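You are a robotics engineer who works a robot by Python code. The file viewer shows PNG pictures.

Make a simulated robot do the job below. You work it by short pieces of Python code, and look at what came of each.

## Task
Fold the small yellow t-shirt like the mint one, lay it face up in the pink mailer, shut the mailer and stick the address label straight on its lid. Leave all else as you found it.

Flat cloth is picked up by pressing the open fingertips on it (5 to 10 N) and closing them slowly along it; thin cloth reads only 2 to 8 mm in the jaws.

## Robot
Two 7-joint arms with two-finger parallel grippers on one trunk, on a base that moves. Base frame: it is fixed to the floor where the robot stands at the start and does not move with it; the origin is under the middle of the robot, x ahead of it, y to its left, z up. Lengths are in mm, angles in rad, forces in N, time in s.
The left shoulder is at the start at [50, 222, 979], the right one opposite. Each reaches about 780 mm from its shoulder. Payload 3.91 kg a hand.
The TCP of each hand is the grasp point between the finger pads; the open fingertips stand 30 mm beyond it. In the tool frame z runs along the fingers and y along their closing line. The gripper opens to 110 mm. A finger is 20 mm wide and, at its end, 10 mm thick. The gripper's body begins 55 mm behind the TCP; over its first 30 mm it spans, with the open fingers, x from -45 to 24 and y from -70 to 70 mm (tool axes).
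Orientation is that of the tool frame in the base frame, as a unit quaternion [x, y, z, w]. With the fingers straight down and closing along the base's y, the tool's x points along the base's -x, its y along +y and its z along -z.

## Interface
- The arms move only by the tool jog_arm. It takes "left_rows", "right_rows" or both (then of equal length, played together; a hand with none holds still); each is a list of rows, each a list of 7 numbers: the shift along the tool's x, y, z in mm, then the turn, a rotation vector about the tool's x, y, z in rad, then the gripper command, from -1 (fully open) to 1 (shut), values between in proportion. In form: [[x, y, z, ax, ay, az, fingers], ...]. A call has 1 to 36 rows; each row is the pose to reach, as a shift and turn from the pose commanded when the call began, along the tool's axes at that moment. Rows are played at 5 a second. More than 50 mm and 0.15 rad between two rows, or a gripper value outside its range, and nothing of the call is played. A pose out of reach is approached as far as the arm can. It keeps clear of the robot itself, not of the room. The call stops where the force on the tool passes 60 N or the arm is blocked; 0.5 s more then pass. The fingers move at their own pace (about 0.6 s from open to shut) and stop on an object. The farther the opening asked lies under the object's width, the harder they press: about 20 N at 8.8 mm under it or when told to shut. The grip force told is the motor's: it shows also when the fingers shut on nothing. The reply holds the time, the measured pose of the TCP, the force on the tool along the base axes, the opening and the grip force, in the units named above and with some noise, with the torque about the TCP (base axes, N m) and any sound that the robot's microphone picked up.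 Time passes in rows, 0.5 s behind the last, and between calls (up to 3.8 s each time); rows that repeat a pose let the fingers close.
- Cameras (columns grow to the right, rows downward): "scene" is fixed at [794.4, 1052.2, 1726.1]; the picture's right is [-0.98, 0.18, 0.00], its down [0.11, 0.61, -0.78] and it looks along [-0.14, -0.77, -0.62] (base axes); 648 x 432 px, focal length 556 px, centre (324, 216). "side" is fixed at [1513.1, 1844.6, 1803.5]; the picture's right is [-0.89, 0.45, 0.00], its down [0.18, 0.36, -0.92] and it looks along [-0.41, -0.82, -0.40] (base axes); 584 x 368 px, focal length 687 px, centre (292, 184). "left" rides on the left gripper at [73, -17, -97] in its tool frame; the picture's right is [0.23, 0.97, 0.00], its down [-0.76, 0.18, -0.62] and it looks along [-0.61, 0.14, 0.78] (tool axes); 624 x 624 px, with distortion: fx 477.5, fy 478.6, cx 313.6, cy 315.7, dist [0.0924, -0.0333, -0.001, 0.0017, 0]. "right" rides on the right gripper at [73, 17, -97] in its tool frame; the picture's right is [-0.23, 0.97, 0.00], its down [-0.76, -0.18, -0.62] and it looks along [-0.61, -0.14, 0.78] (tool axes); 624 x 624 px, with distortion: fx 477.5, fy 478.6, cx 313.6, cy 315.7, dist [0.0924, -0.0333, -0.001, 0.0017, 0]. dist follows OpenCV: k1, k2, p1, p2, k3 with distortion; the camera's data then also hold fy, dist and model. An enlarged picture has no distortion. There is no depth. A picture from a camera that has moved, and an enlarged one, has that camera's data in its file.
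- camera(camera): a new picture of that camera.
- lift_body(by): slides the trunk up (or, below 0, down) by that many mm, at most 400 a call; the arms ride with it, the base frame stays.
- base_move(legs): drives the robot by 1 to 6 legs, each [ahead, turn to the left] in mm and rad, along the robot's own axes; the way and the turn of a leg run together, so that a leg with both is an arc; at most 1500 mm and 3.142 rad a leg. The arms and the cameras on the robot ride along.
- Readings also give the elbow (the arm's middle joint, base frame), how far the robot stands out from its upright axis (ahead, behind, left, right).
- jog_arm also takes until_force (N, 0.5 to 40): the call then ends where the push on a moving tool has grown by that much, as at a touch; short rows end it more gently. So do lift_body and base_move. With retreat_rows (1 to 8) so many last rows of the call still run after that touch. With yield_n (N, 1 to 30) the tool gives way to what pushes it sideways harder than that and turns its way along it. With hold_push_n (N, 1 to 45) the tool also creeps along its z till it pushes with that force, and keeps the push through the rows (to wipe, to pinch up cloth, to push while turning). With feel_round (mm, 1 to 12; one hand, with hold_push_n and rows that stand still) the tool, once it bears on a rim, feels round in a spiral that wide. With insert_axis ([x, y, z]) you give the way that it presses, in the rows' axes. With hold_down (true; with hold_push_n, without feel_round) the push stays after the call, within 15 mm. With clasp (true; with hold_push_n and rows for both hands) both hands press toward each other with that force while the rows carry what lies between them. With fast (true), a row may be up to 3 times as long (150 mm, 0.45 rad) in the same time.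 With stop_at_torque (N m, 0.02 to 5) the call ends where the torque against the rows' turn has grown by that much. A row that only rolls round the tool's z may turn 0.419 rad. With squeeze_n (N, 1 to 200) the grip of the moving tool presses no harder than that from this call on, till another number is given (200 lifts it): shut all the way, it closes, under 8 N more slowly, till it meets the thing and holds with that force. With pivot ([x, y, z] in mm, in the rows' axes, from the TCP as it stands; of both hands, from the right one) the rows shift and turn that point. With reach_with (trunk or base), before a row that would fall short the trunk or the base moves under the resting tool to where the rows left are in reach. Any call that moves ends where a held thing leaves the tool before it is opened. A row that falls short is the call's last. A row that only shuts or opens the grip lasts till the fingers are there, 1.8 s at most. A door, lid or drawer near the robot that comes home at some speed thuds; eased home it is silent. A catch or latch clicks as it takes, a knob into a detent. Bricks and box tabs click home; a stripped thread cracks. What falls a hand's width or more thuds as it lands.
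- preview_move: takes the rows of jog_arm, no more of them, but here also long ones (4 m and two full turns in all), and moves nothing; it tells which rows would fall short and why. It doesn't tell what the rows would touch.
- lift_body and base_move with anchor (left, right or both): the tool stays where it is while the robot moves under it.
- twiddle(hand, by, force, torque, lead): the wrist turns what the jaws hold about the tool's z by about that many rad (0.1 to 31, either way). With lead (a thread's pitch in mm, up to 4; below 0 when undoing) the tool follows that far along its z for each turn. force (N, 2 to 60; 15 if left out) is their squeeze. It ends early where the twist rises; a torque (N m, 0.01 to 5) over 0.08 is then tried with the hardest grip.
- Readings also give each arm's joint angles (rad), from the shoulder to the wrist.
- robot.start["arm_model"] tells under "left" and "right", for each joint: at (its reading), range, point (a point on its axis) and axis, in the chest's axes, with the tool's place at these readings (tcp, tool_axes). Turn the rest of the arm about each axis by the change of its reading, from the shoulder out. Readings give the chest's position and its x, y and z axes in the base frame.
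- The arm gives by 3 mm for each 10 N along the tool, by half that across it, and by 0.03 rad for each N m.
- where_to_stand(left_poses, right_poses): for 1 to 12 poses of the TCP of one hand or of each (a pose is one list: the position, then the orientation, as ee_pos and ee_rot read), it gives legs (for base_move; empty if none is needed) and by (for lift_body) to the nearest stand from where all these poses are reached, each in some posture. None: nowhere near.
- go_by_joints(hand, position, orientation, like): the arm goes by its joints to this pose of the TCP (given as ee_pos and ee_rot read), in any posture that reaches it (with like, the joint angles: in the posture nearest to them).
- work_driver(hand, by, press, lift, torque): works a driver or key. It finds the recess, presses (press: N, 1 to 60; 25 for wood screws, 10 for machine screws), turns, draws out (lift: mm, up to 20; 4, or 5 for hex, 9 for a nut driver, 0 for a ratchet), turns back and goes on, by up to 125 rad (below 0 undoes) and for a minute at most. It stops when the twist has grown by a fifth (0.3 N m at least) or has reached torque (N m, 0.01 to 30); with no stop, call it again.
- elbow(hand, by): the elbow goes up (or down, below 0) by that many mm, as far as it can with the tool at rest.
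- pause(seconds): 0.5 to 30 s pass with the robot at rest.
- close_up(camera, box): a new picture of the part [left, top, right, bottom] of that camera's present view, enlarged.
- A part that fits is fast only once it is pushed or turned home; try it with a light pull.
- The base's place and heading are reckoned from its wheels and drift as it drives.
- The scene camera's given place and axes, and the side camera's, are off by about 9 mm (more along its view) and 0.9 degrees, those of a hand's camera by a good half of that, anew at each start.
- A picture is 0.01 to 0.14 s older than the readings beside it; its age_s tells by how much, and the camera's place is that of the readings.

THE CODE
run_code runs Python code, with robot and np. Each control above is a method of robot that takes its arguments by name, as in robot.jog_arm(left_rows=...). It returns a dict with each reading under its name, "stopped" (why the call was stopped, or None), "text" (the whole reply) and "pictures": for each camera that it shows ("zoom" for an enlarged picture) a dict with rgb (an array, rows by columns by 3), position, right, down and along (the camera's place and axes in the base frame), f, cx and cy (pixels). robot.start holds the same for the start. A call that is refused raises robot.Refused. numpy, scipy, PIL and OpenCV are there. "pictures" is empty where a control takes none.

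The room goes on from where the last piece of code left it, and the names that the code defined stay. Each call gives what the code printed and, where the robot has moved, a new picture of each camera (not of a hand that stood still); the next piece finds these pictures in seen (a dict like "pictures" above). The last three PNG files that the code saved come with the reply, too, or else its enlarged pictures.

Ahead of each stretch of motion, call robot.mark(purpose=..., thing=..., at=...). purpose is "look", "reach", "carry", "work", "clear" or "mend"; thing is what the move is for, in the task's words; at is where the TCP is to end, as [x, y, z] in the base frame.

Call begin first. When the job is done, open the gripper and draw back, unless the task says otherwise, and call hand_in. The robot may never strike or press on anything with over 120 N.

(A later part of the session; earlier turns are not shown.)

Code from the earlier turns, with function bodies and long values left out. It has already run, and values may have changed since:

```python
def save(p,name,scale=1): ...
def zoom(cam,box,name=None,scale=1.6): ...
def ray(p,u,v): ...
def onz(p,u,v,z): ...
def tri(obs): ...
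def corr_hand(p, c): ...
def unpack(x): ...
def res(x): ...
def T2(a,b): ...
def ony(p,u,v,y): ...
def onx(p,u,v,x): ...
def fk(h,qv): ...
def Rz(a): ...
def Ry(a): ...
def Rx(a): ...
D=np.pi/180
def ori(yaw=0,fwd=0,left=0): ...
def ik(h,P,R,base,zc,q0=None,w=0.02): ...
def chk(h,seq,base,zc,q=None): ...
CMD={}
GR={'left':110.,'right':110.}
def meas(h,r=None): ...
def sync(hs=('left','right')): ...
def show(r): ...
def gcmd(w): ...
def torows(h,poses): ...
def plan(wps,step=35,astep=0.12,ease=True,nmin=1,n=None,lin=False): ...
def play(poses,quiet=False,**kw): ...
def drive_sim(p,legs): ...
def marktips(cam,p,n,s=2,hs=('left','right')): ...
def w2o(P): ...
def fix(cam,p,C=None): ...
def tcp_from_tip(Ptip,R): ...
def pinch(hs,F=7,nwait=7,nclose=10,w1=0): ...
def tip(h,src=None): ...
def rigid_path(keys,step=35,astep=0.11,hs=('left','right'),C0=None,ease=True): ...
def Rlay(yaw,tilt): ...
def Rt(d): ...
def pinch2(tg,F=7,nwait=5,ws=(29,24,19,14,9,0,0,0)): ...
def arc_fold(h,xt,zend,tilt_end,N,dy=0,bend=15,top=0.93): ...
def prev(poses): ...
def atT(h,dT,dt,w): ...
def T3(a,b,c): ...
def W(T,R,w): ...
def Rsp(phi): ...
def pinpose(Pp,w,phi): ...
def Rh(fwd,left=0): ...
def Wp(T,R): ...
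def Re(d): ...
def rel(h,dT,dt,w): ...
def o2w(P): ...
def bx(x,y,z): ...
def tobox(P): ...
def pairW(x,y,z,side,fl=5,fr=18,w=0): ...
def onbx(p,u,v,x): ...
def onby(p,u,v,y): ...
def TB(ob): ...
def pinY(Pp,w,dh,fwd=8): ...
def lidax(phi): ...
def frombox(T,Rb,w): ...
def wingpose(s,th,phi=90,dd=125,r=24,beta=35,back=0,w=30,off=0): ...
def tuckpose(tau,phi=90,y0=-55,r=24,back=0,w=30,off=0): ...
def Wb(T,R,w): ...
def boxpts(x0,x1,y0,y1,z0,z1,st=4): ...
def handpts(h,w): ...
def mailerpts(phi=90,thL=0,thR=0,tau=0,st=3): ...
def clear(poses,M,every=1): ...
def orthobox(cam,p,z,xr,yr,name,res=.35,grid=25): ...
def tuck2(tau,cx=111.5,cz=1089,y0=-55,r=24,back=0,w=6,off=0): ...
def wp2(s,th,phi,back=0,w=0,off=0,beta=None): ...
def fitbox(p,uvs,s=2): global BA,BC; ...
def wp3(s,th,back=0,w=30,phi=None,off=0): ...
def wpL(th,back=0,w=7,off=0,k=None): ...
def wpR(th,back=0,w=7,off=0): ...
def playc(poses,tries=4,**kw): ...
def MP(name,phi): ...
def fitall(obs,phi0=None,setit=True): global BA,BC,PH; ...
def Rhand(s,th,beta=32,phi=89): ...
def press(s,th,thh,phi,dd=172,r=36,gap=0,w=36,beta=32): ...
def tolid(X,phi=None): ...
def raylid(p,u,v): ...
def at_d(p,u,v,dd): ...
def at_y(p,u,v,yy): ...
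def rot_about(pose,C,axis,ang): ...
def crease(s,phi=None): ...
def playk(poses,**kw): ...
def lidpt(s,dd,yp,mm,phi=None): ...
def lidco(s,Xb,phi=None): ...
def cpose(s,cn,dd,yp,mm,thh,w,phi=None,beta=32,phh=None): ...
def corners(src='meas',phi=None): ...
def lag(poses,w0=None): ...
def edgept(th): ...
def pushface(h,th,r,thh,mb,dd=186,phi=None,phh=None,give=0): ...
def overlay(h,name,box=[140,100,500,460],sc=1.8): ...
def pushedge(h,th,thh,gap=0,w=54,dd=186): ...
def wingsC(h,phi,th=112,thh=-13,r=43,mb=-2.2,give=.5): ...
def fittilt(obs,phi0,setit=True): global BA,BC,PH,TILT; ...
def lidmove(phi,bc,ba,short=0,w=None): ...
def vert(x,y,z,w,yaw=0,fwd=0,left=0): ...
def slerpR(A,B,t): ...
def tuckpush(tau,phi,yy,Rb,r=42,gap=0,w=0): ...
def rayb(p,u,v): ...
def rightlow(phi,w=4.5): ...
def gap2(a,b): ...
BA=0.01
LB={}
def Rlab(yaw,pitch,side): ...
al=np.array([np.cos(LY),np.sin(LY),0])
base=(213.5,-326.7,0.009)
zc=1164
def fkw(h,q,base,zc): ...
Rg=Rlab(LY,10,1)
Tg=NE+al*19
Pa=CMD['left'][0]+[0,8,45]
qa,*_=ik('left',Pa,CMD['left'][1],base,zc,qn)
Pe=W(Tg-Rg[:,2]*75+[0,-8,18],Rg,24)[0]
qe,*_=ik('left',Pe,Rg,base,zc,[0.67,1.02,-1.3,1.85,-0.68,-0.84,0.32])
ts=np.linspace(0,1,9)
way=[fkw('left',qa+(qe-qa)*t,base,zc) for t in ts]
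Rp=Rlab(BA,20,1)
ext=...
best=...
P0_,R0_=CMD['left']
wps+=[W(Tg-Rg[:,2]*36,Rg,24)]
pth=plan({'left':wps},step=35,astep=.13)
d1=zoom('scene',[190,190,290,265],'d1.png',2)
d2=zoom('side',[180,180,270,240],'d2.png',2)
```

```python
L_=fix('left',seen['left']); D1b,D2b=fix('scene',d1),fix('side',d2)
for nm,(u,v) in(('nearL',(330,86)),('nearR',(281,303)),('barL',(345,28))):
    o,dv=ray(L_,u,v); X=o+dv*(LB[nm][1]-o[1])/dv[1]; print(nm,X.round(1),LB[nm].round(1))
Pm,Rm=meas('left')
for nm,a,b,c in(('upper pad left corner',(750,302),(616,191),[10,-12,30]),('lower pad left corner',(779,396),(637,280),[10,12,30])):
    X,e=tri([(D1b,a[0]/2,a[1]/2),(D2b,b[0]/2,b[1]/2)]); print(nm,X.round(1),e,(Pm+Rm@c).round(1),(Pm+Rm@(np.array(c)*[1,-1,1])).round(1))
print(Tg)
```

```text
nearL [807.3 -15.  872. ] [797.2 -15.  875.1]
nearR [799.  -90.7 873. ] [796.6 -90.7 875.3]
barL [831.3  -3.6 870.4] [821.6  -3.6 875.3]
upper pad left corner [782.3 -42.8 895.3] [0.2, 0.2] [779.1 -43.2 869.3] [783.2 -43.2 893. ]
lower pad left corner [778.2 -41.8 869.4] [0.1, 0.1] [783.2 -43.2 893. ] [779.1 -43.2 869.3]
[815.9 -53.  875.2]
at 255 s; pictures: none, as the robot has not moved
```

```python
Tg=np.array([816.5,-53.4,874.3])
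rows=[W(Tg-Rg[:,2]*k,Rg,w) for k,w in((31,24),(21,24),(11,22),(4,18),(0,14),(0,9),(0,0),(0,0),(0,0))]
r=play({'left':rows})
d1=zoom('scene',[190,190,290,265],'d1.png',2)
d2=zoom('side',[180,180,270,240],'d2.png',2)
```

```text
t 257.6 stopped: None
left [787.9 -53.1 882.4] F [ 2.4 -2.2  2.1] w 0.3 gf 19.8 q [0.41, 0.79, -0.81, 1.66, -0.64, -0.59, 0.0]
right [ 538.6 -557.5  921.4] F [ 0.4  1.1 -1.2] w 24.9 gf 0.2 q [-0.47, 0.59, 0.31, 2.0, 2.1, -1.15, -2.92]
  | left_mean force: [2.14, -1.94, 1.53]
  | right_mean force: [0.62, 1.0, -1.14]
  | left joints allow a turn about the tool's z of: [4.014, -3.84]
  | robot x, y, heading: [213.5, -326.7, 0.009]
  | chest position: [212.7, -328.6, 1163.9]
at 258 s; pictures: scene, left, side, d1.png, d2.png
```

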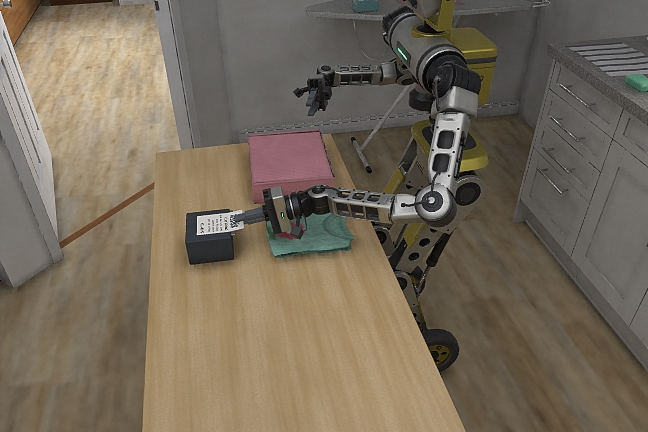

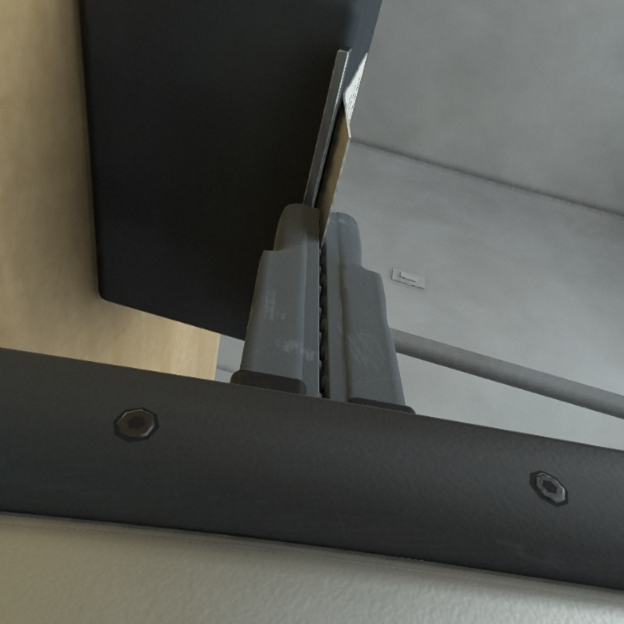

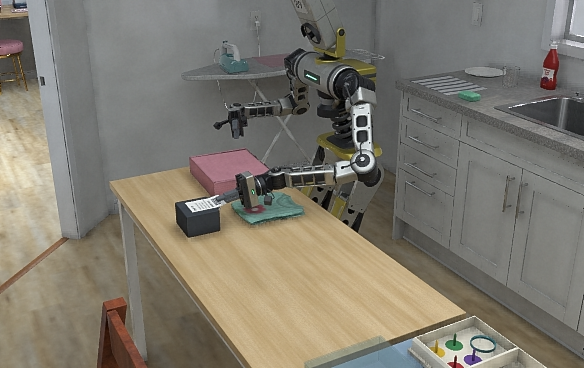

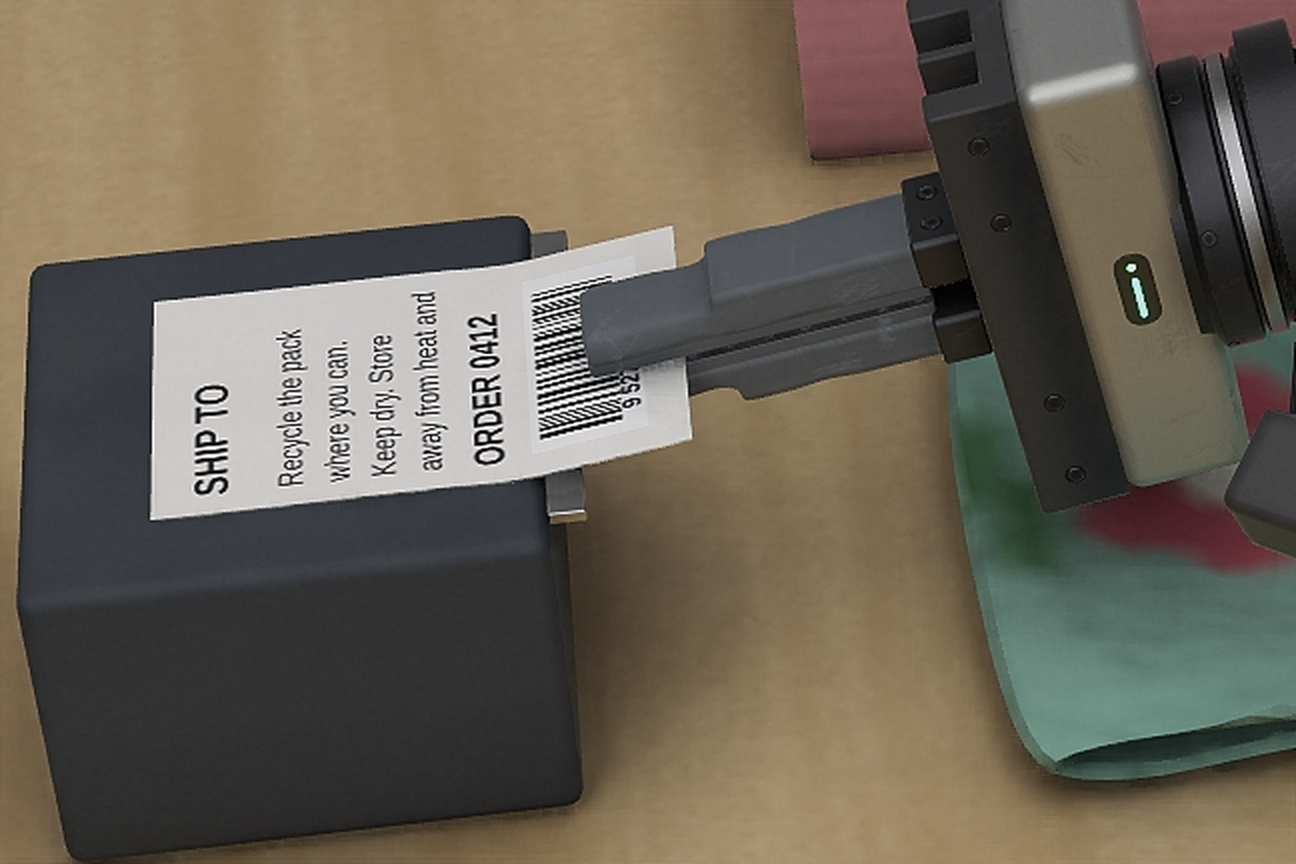

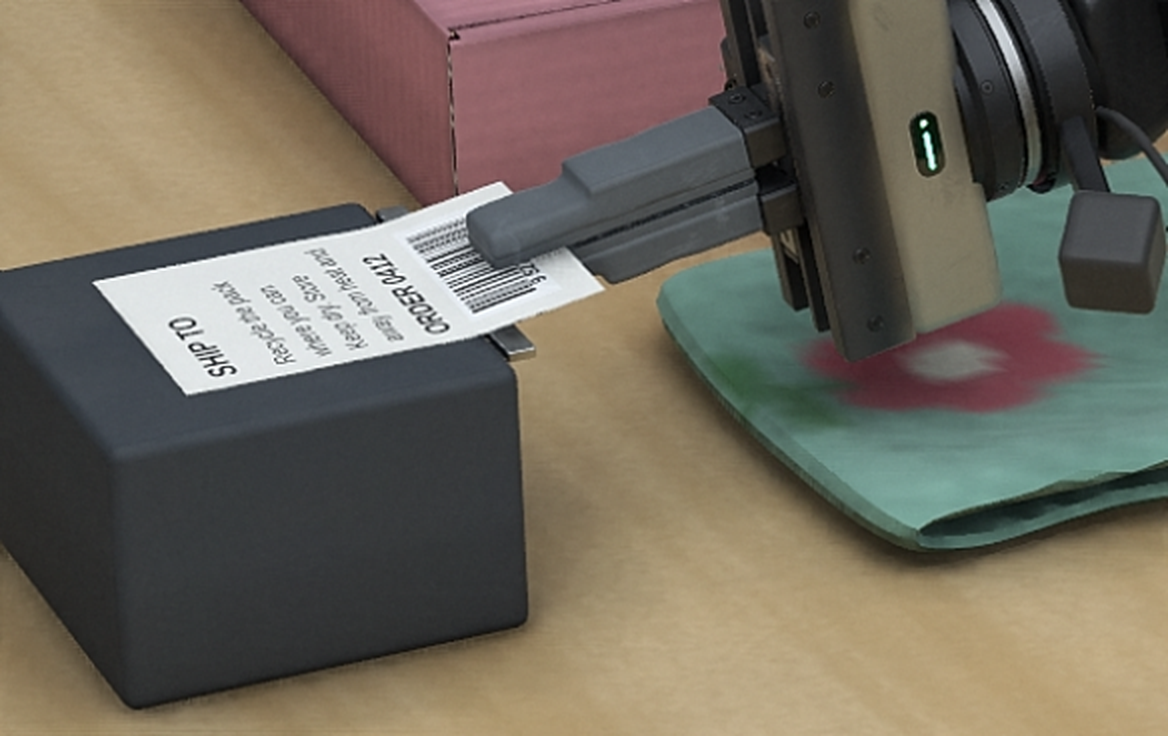

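```python
P0_,R0_=CMD['left']; P0_=P0_+[0,0,2.0]
rows=[]
for a in (4,9,15,21,28,35):
    rows.append((P0_+al*38*(1-np.cos(a*D))+[0,0,38*np.sin(a*D)],R0_,0))
Pq=rows[-1][0]
for k in (3,7,12,18,25): rows.append((Pq-al*k*np.cos(50*D)+[0,0,k*np.sin(50*D)],R0_,0))
robot.mark(purpose='work',thing='peel the address label off the dispenser',at=[float(v) for v in rows[-1][0]])
r=play({'left':rows},until_force=8)
d1=zoom('scene',[190,180,290,255],'d1.png',2)
d2=zoom('side',[170,175,260,235],'d2.png',2)
```

```text
t 260.4 stopped: None
left [778.3 -53.4 922.4] F [ 2.1 -2.9 -1.1] w 0.3 gf 20.3 q [0.46, 0.88, -0.83, 1.8, -0.47, -0.68, -0.1]
right [ 538.8 -557.4  921.3] F [ 0.1  0.7 -1.4] w 24.9 gf 0.0 q [-0.47, 0.59, 0.31, 2.0, 2.1, -1.15, -2.92]
  | left joints allow a turn about the tool's z of: [3.84, -3.491]
  | robot x, y, heading: [213.5, -326.7, 0.009]
  | chest position: [213.1, -328.5, 1163.8]
at 260 s; pictures: scene, left, side, d1.png, d2.png
```

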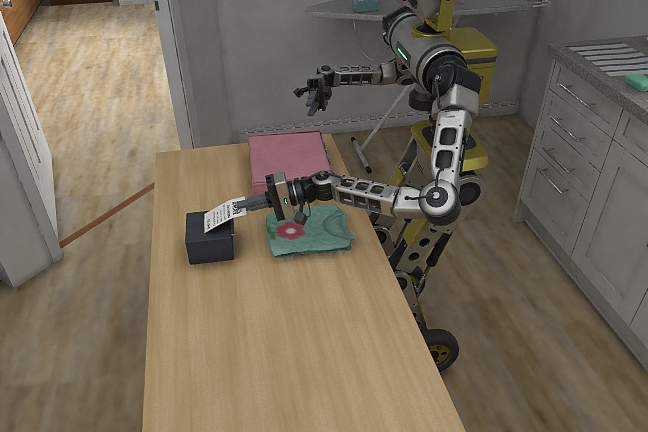

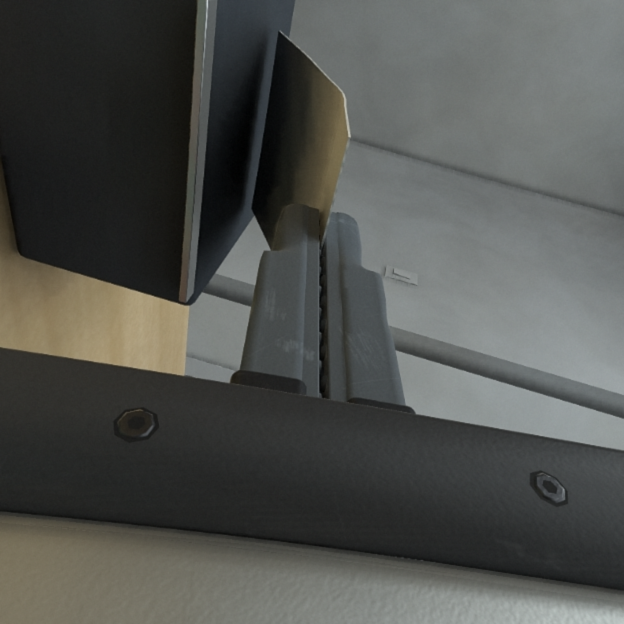

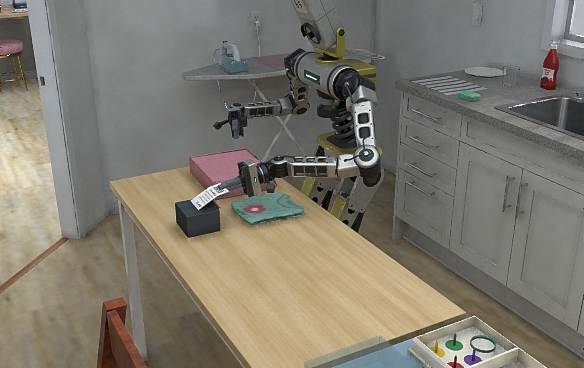

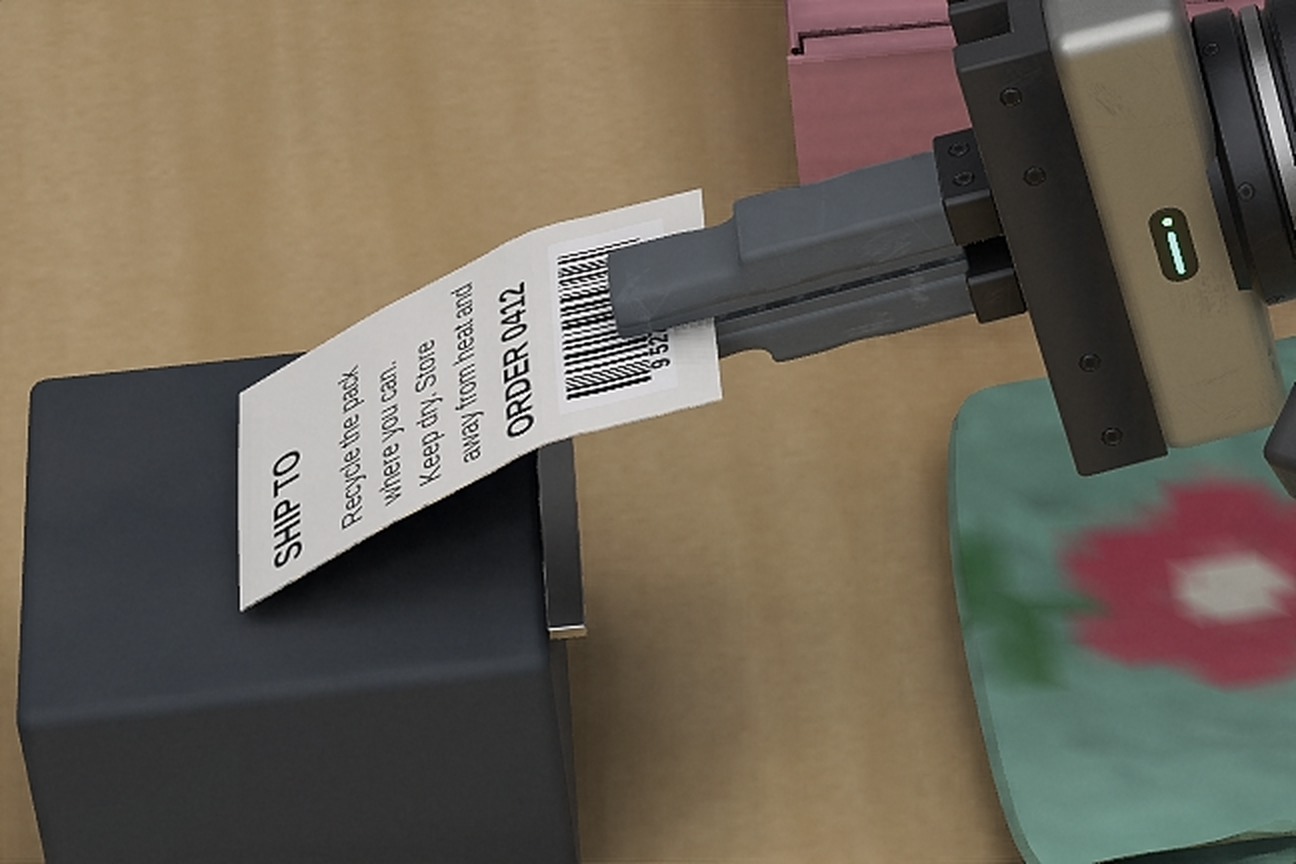

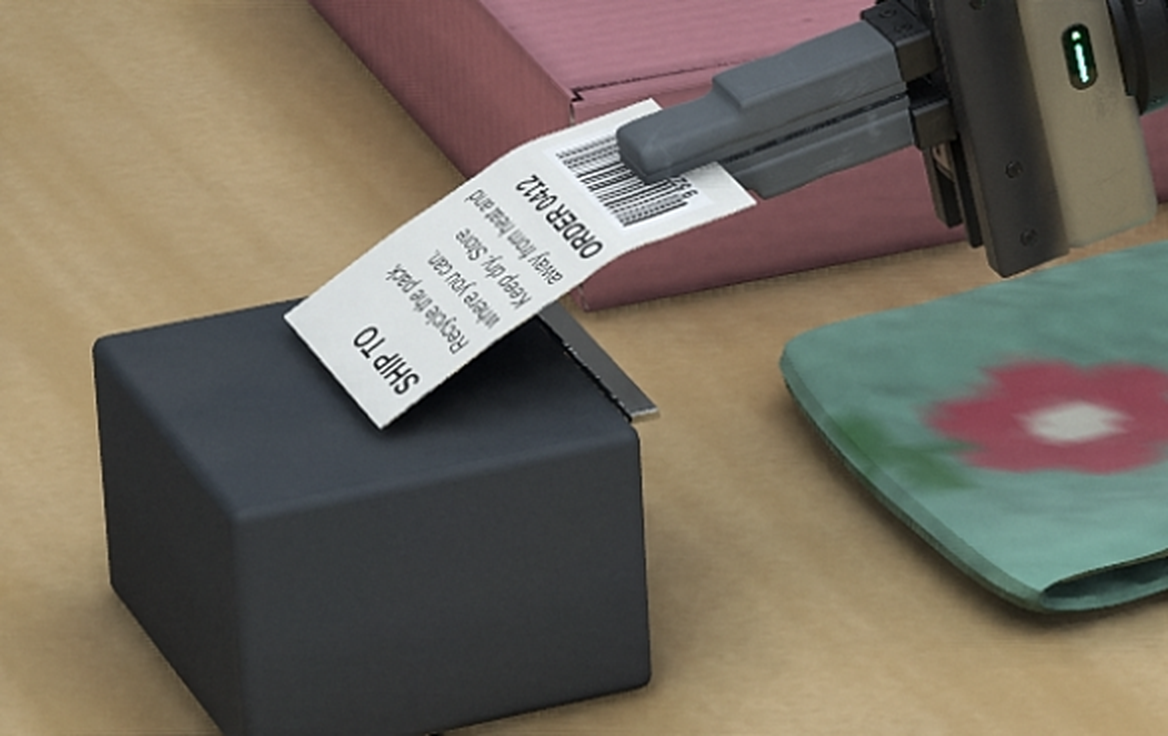

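```python
D1b,D2b=fix('scene',d1),fix('side',d2); Pm,Rm=meas('left'); HL={}
for nm,a,b in(('farR',(240,393),(285,317)),('farL',(241,610),(381,429)),('nearR',(701,189),(654,99)),('nearL',(722,398),(756,204))):
    X,e=tri([(D1b,a[0]/2,a[1]/2),(D2b,b[0]/2,b[1]/2)]); HL[nm]=Rm.T@(X-Pm); print(nm,X.round(1),HL[nm].round(1),e)
print('near edge dir in tool',(HL['nearL']-HL['nearR']).round(2),'far',(HL['farL']-HL['farR']).round(2))
s1=zoom('scene',[235,115,345,210],'s1.png',2)
s2=zoom('side',[180,138,285,202],'s2.png',2)
```

```text
farR [891.  -92.2 879.8] [-38.  -22.  118.7] [0.2, 0.2]
farL [891.9 -16.2 879.9] [ 38.  -22.2 119. ] [0.2, 0.2]
nearR [786.7 -89.7 922.3] [-36.2   1.5   8.5] [0.3, 0.3]
nearL [787.7 -15.6 921.3] [37.8  0.4  9.2] [0.2, 0.2]
near edge dir in tool [74.  -1.1  0.6] far [76.  -0.2  0.3]
at 260 s; pictures: s1.png, s2.png
```

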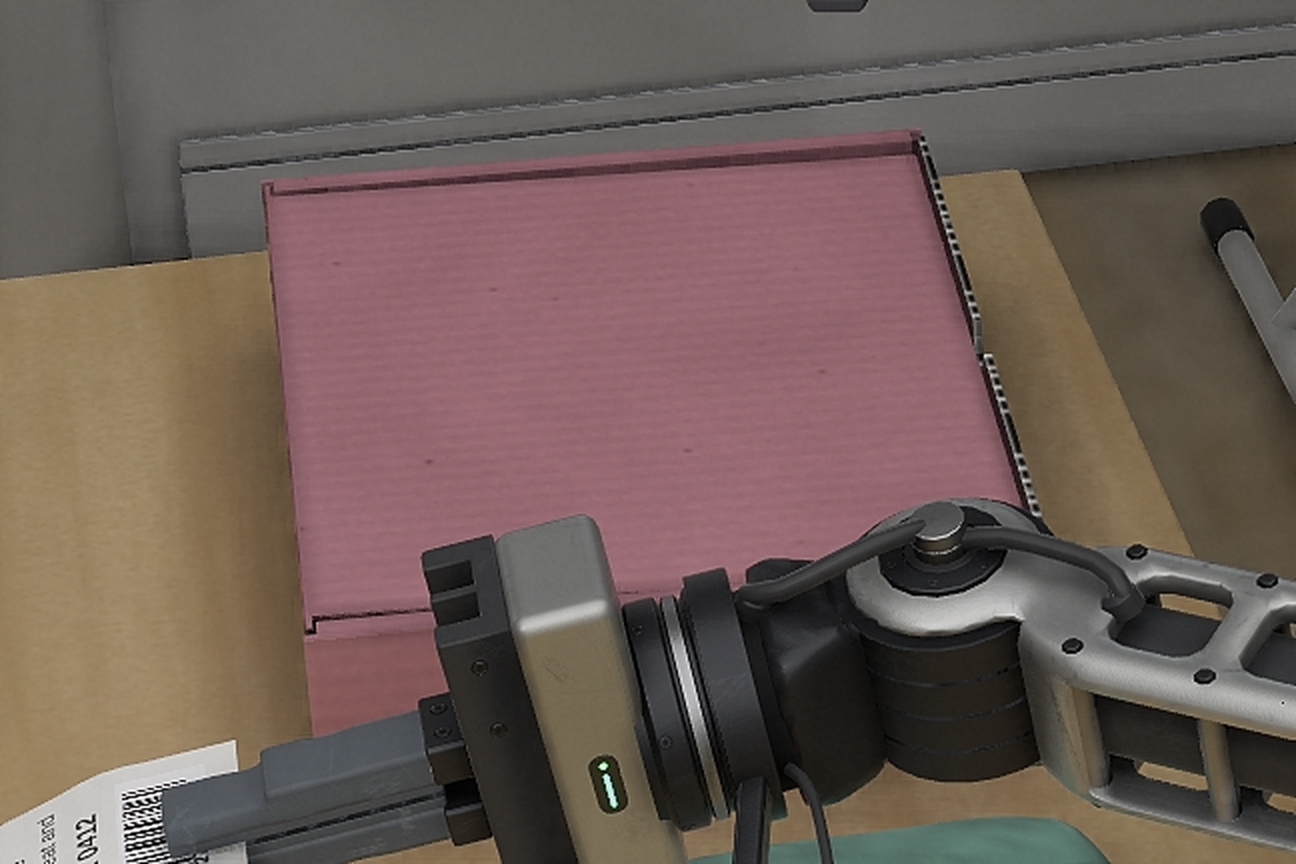

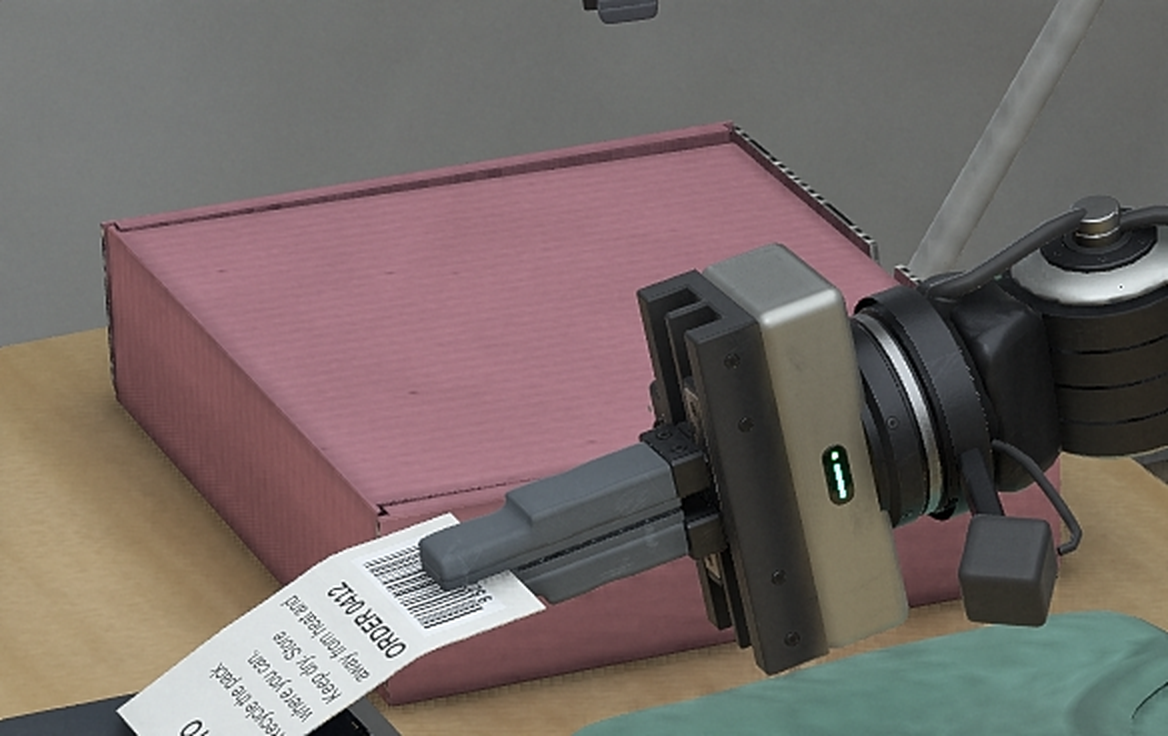

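```python
S,Sd=fix('scene',s1),fix('side',s2); Q={}
for nm,a,b in(('BRt',(262,183),(102,225)),('FRt',(920,130),(733,124)),('BLt',(305,635),(378,520)),('spot1',(429,461),(413,393)),('spot2',(336,263),(221,271))):
    X,e=tri([(S,a[0]/2,a[1]/2),(Sd,b[0]/2,b[1]/2)]); Q[nm]=X; print(nm,X.round(1),tobox(X).round(1),e)
y1=np.arctan2(*(Q['BRt']-Q['FRt'])[[1,0]]); v=Q['BLt']-Q['BRt']; y2=np.arctan2(-v[0],v[1]); print(y1,y2,(Q['FRt']+Q['BLt'])/2)
BA=(y1+2*y2)/3; BC=np.r_[((Q['FRt']+Q['BLt'])/2)[:2],0]; print(BC,BA)
Rp=Rlab(BA+0.004,20,1)
Thov=bx(59-76,0,925)
wl=[W(tip('left')+[-12,-8,22],slerpR(CMD['left'][1],Rp,.2),0),W([715,-190,955],slerpR(CMD['left'][1],Rp,.8),0),W(bx(-15,25,945),Rp,0),W(Thov,Rp,0)]
pl_=plan({'left':wl},step=30)
ext=[W(bx(-31.5,0,881),Rp,0),W(bx(-75,0,900),Rp,16)]
prev({'left':pl_['left']+ext})
Pr,Rr=CMD['right']; cr={}
for yaw,lean in((180,0),(180,15),(180,30),(90,0),(135,0)):
    Rv=Rz(BA)@ori(yaw,0,lean)
    wr=[W(bx(-30,-170,985),slerpR(Rr,Rv,.45),30),W(bx(30,-70,975),slerpR(Rr,Rv,.9),36),W(bx(42,-5,950),Rv,36)]
    p_=plan({'right':wr},step=30); cr[(yaw,lean)]=p_
    print(yaw,lean,end=' '); prev({'right':p_['right']+[W(bx(42,0,866),Rv,36),W(bx(0,0,875),Rv,36),W(bx(-38,0,864),Rv,36)]})
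```

```text
BRt [ 753.8 -504.1  863.8] [ 115.3 -147.3  863.8] [0.2, 0.2]
FRt [ 523.3 -496.7  863.8] [-115.3 -146.   863.8] [0.3, 0.3]
BLt [ 761.5 -223.6  863.8] [115.7 133.3 863.8] [0.3, 0.3]
spot1 [ 714.9 -313.1  864.6] [ 71.5  42.6 864.6] [0.1, 0.1]
spot2 [ 733.4 -442.4  864.9] [ 93.3 -86.2 864.9] [0.1, 0.1]
-0.03176673938373832 -0.027425226421080282 [ 642.4 -360.2  863.8]
[ 642.4 -360.2    0. ] -0.028872397408632965
rows 17 every row is in reach
180 0 rows 20 every row is in reach
180 15 rows 18 every row is in reach
180 30 rows 16 every row is in reach
90 0 rows 22 right hand would fall short: row 16, 17, 18, 19, 20, 21, 22 (row 16: joint 1, 2 at its end (1 is at the shoulder); short by 11.0 mm and 0.035 rad; another posture of the arm reaches the last pose; with reach_with the robot looks for a place from which the rows are in reach)
135 0 rows 19 every row is in reach
at 260 s; pictures: scene, side
```

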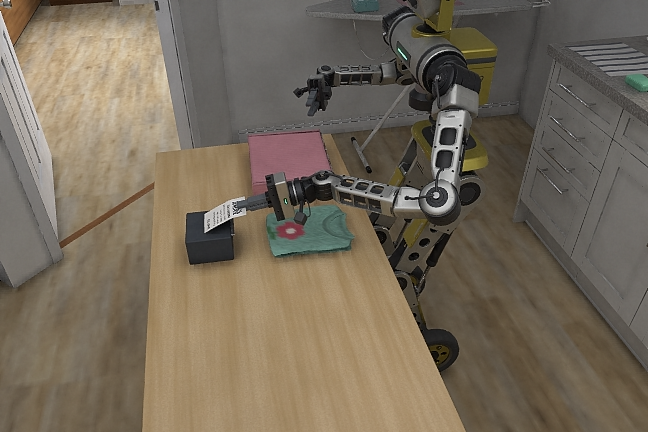

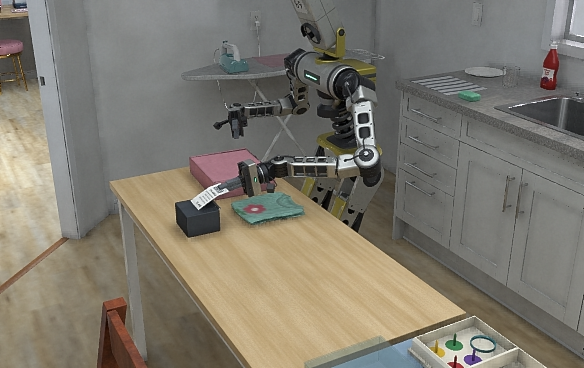

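```python
BC=np.array([642.4,-358.5,0]); Thov=bx(59-76,0,927)
Rv=Rz(BA)@ori(180,0,0)
wl=[W(tip('left')+[-12,-8,24],slerpR(CMD['left'][1],Rp,.2),0),W([715,-190,957],slerpR(CMD['left'][1],Rp,.8),0),W(bx(-15,25,946),Rp,0),W(Thov,Rp,0)]
wr=[W(bx(-60,-185,960),slerpR(Rr,Rv,.22),28),W(bx(-5,-140,990),slerpR(Rr,Rv,.62),32),W(bx(38,-45,972),slerpR(Rr,Rv,.95),36),W(bx(44,0,945),Rv,36)]
pc=plan({'left':wl,'right':wr},step=32,astep=.125)
print('hand gap',min(gap2(a,b) for a,b in list(zip(pc['left'],pc['right']))[::2]))
clear(pc,mailerpts(0,90,90,90),2)
robot.mark(purpose='carry',thing='address label',at=[float(v) for v in W(bx(-31.5,0,881),Rp,0)[0]])
if prev(pc): r=playc(pc)
s1=zoom('scene',[235,105,345,205],'s1.png',2)
s2=zoom('side',[180,130,285,200],'s2.png',2)
```

```text
hand gap 47.2
left {('body', 'lid'): (34.5, 16), ('body', 'tuck'): (34.1, 16), ('body', 'walls'): (34.7, 16)}
right {}
rows 17 every row is in reach
t 264.2 stopped: None
left [ 596.9 -357.4  937.1] F [ 0.9 -1.7  0.8] w 0.3 gf 20.1 q [0.47, 0.13, -1.34, 2.06, -0.7, -1.66, -0.42]
right [ 686.4 -360.   973.5] F [-0.3  0.1 -0.2] w 36.9 gf 0.0 q [1.37, 0.28, -1.29, 1.46, 1.35, -1.78, -1.96]
  | left joints allow a turn about the tool's z of: [4.189, -1.047]
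  | right joints allow a turn about the tool's z of: [5.061, -1.047]
  | robot x, y, heading: [213.5, -326.7, 0.009]
  | chest position: [213.0, -328.5, 1163.3]
at 264 s; pictures: scene, right, left, side, s1.png, s2.png
```

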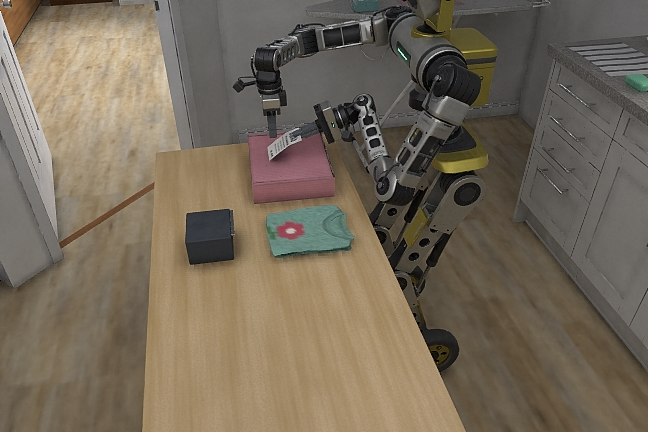

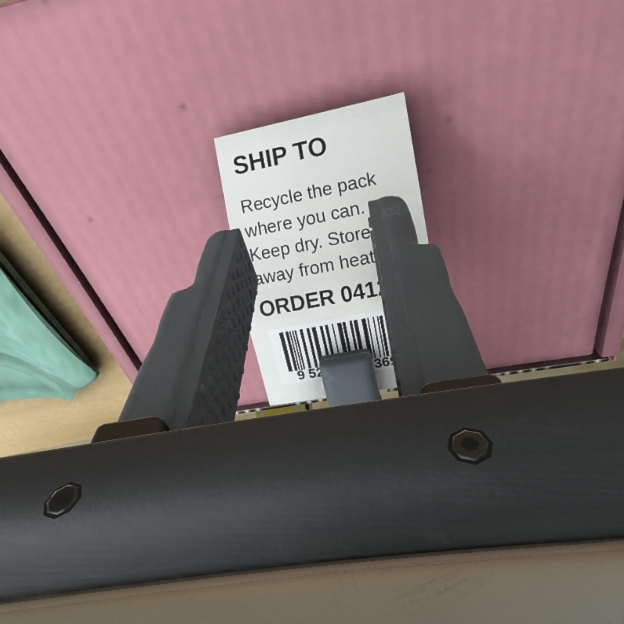

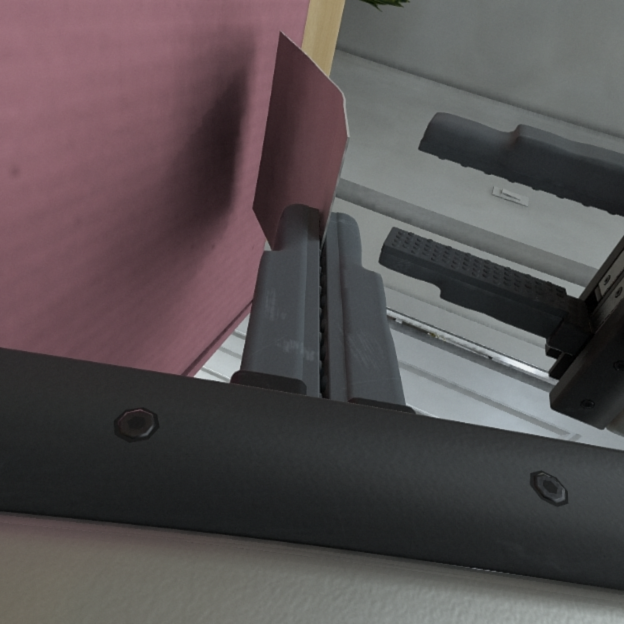

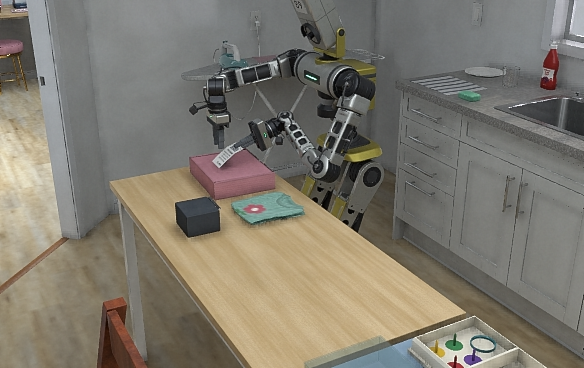

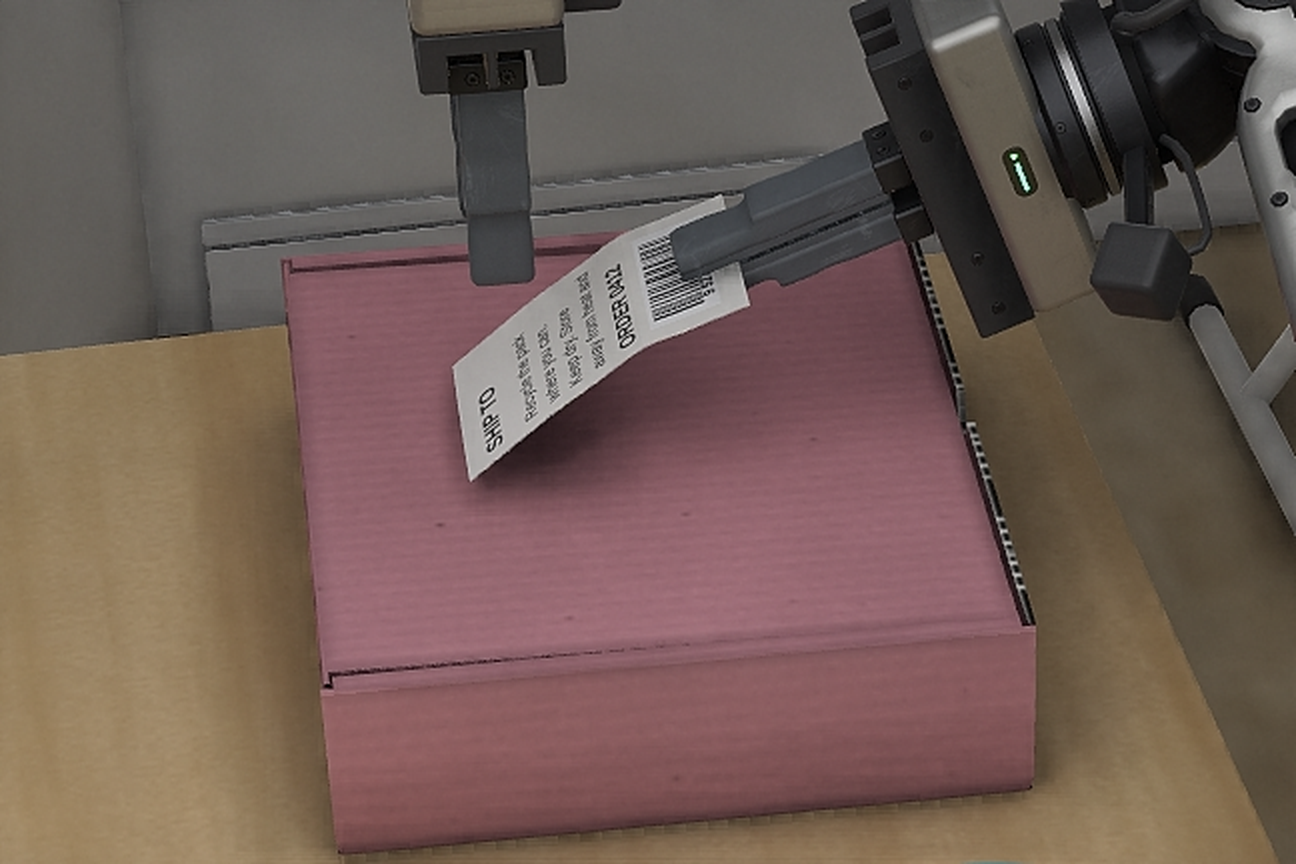

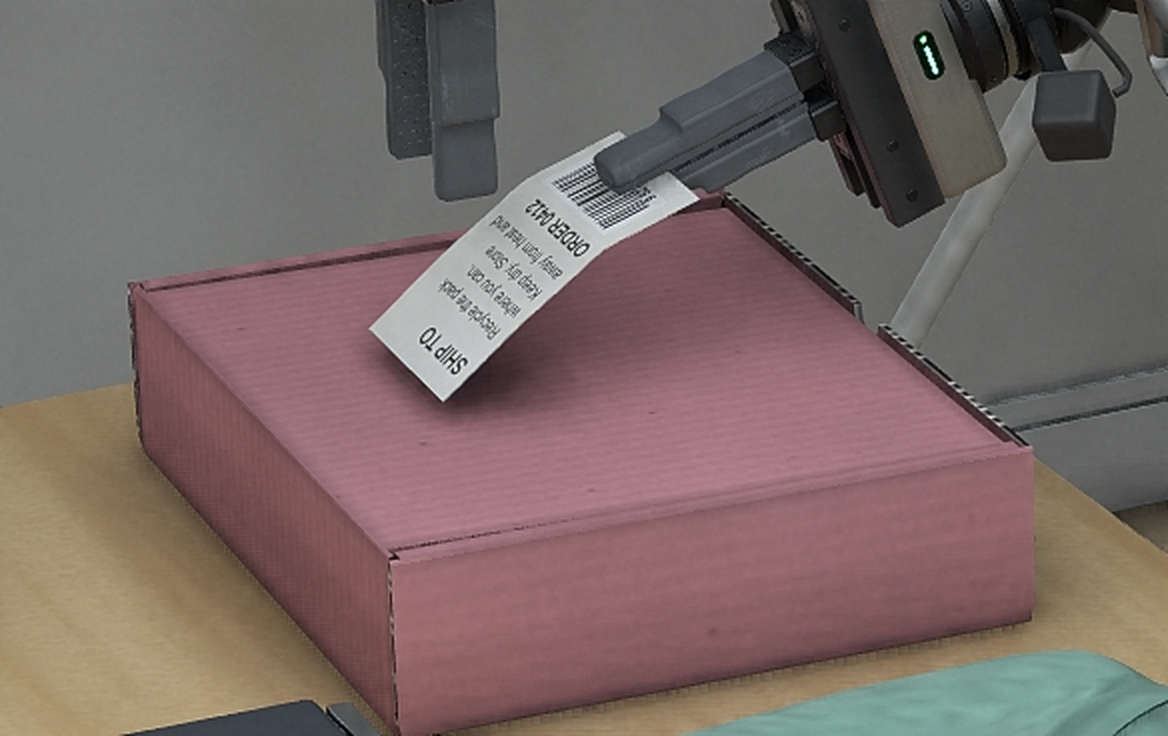

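```python
pts={'farR':((453,368),(369,328)),'farL':((471,481),(444,402)),'nearR':((722,195),(620,131)),'nearL':((749,305),(698,198))}
for k,(a,b) in pts.items():
    print(k,TB([(fix('scene',s1),a[0]/2,a[1]/2),(fix('side',s2),b[0]/2,b[1]/2)]))
print(BC,BA,CMD,GR)
```

```text
farR (array([ 60.2, -36.9, 875. ]), [0.4, 0.4])
farL (array([ 59.4,  37.9, 874.6]), [0.0, 0.0])
nearR (array([-36.1, -37.4, 933.4]), [0.0, 0.0])
nearL (array([-36. ,  37.9, 933.4]), [0.2, 0.2])
[ 642.4 -358.5    0. ] -0.028872397408632965 {'left': (array([ 597.2, -357.3,  937.3]), array([[ 0. ,  0.3,  0.9],
       [ 1. , -0. , -0. ],
       [ 0. ,  0.9, -0.3]])), 'right': (array([ 686.4, -359.8,  975. ]), array([[ 1., -0., -0.],
       [-0., -1., -0.],
       [-0.,  0., -1.]]))} {'left': np.float64(0.0), 'right': np.float64(36.0)}
at 264 s; pictures: none, as the robot has not moved
```

```python
a=zoom('scene',[235,105,345,205],'a.png',1.4)
b=zoom('side',[180,130,285,200],'b.png',1.4)
c=robot.camera(camera='right')['pictures']['right']; save(c,'c.png',1.4)
```

```text
at 264 s; pictures: a.png, b.png, c.png
```

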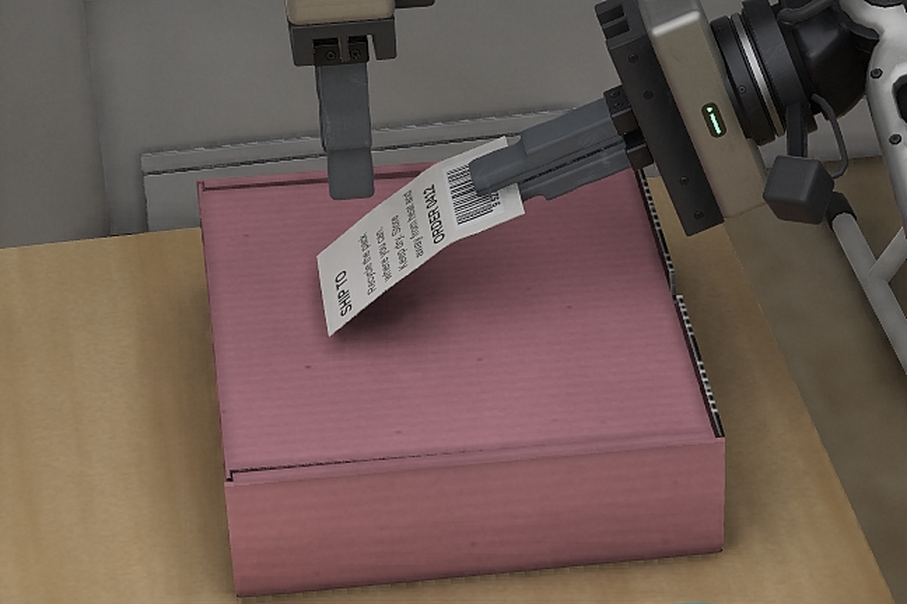

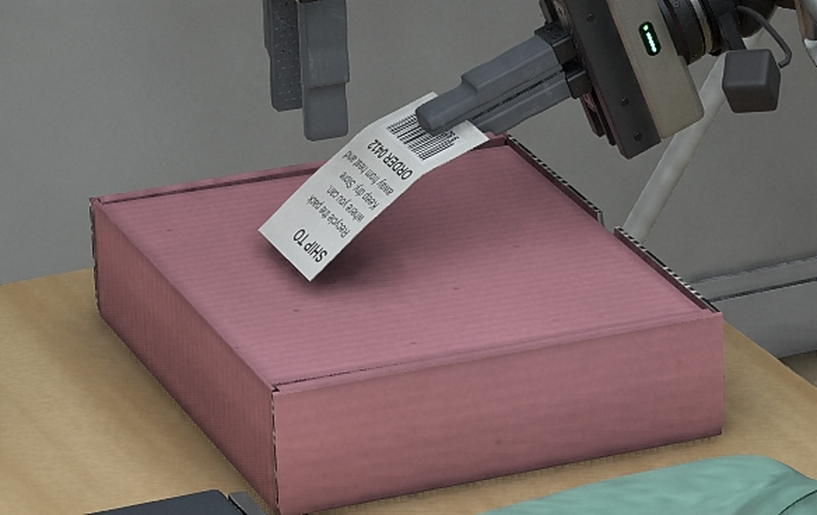

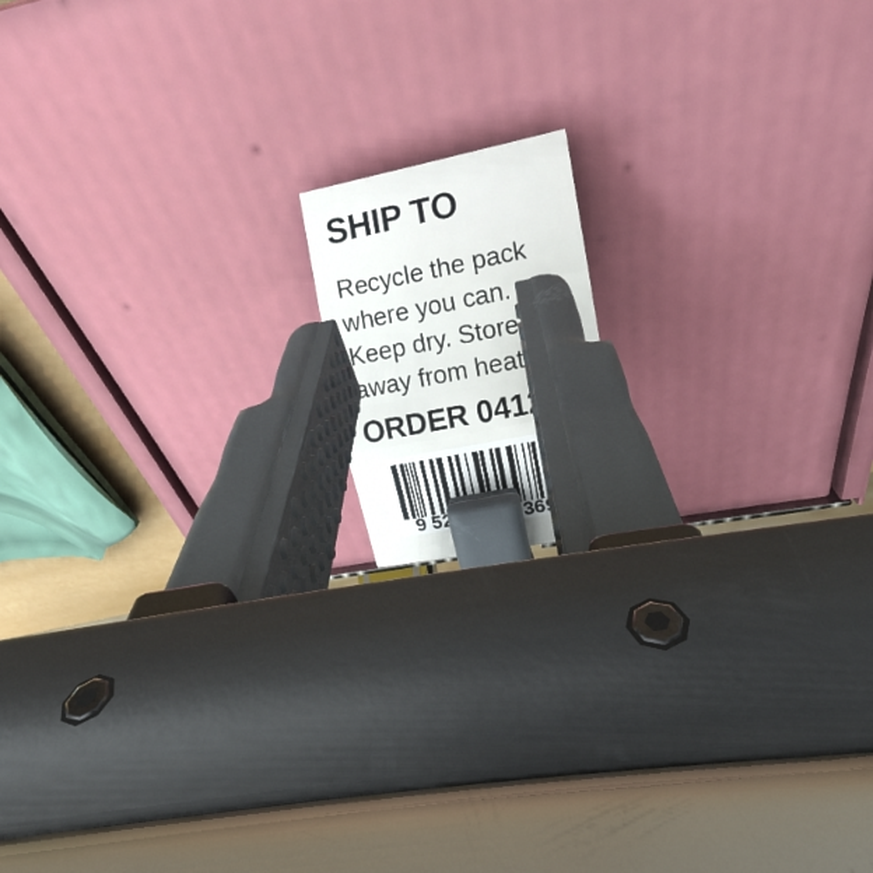

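```python
fa=fix('scene',a)
for nm,(u,v,z) in {'Lh_top':(227,483,865),'Lf_top':(724,437,865),'Lh_bot':(237,597,801),'Lf_bot':(722,551,801),'Rh_top':(197,183,865)}.items():
    print(nm,tobox(onz(fa,u/1.4,v/1.4,z)))
d=zoom('right',[220,370,340,450],'d.png',1.4)
e=zoom('scene',[305,135,335,170],'e.png',1.4)
f_=zoom('side',[245,145,280,175],'f.png',1.4)
```

```text
Lh_top [114.7 140.  865. ]
Lf_top [-114.8  139.1  865. ]
Lh_bot [115.3 140.4 801. ]
Lf_bot [-114.1  140.3  801. ]
Rh_top [ 115.5 -138.8  865. ]
at 264 s; pictures: d.png, e.png, f.png
```

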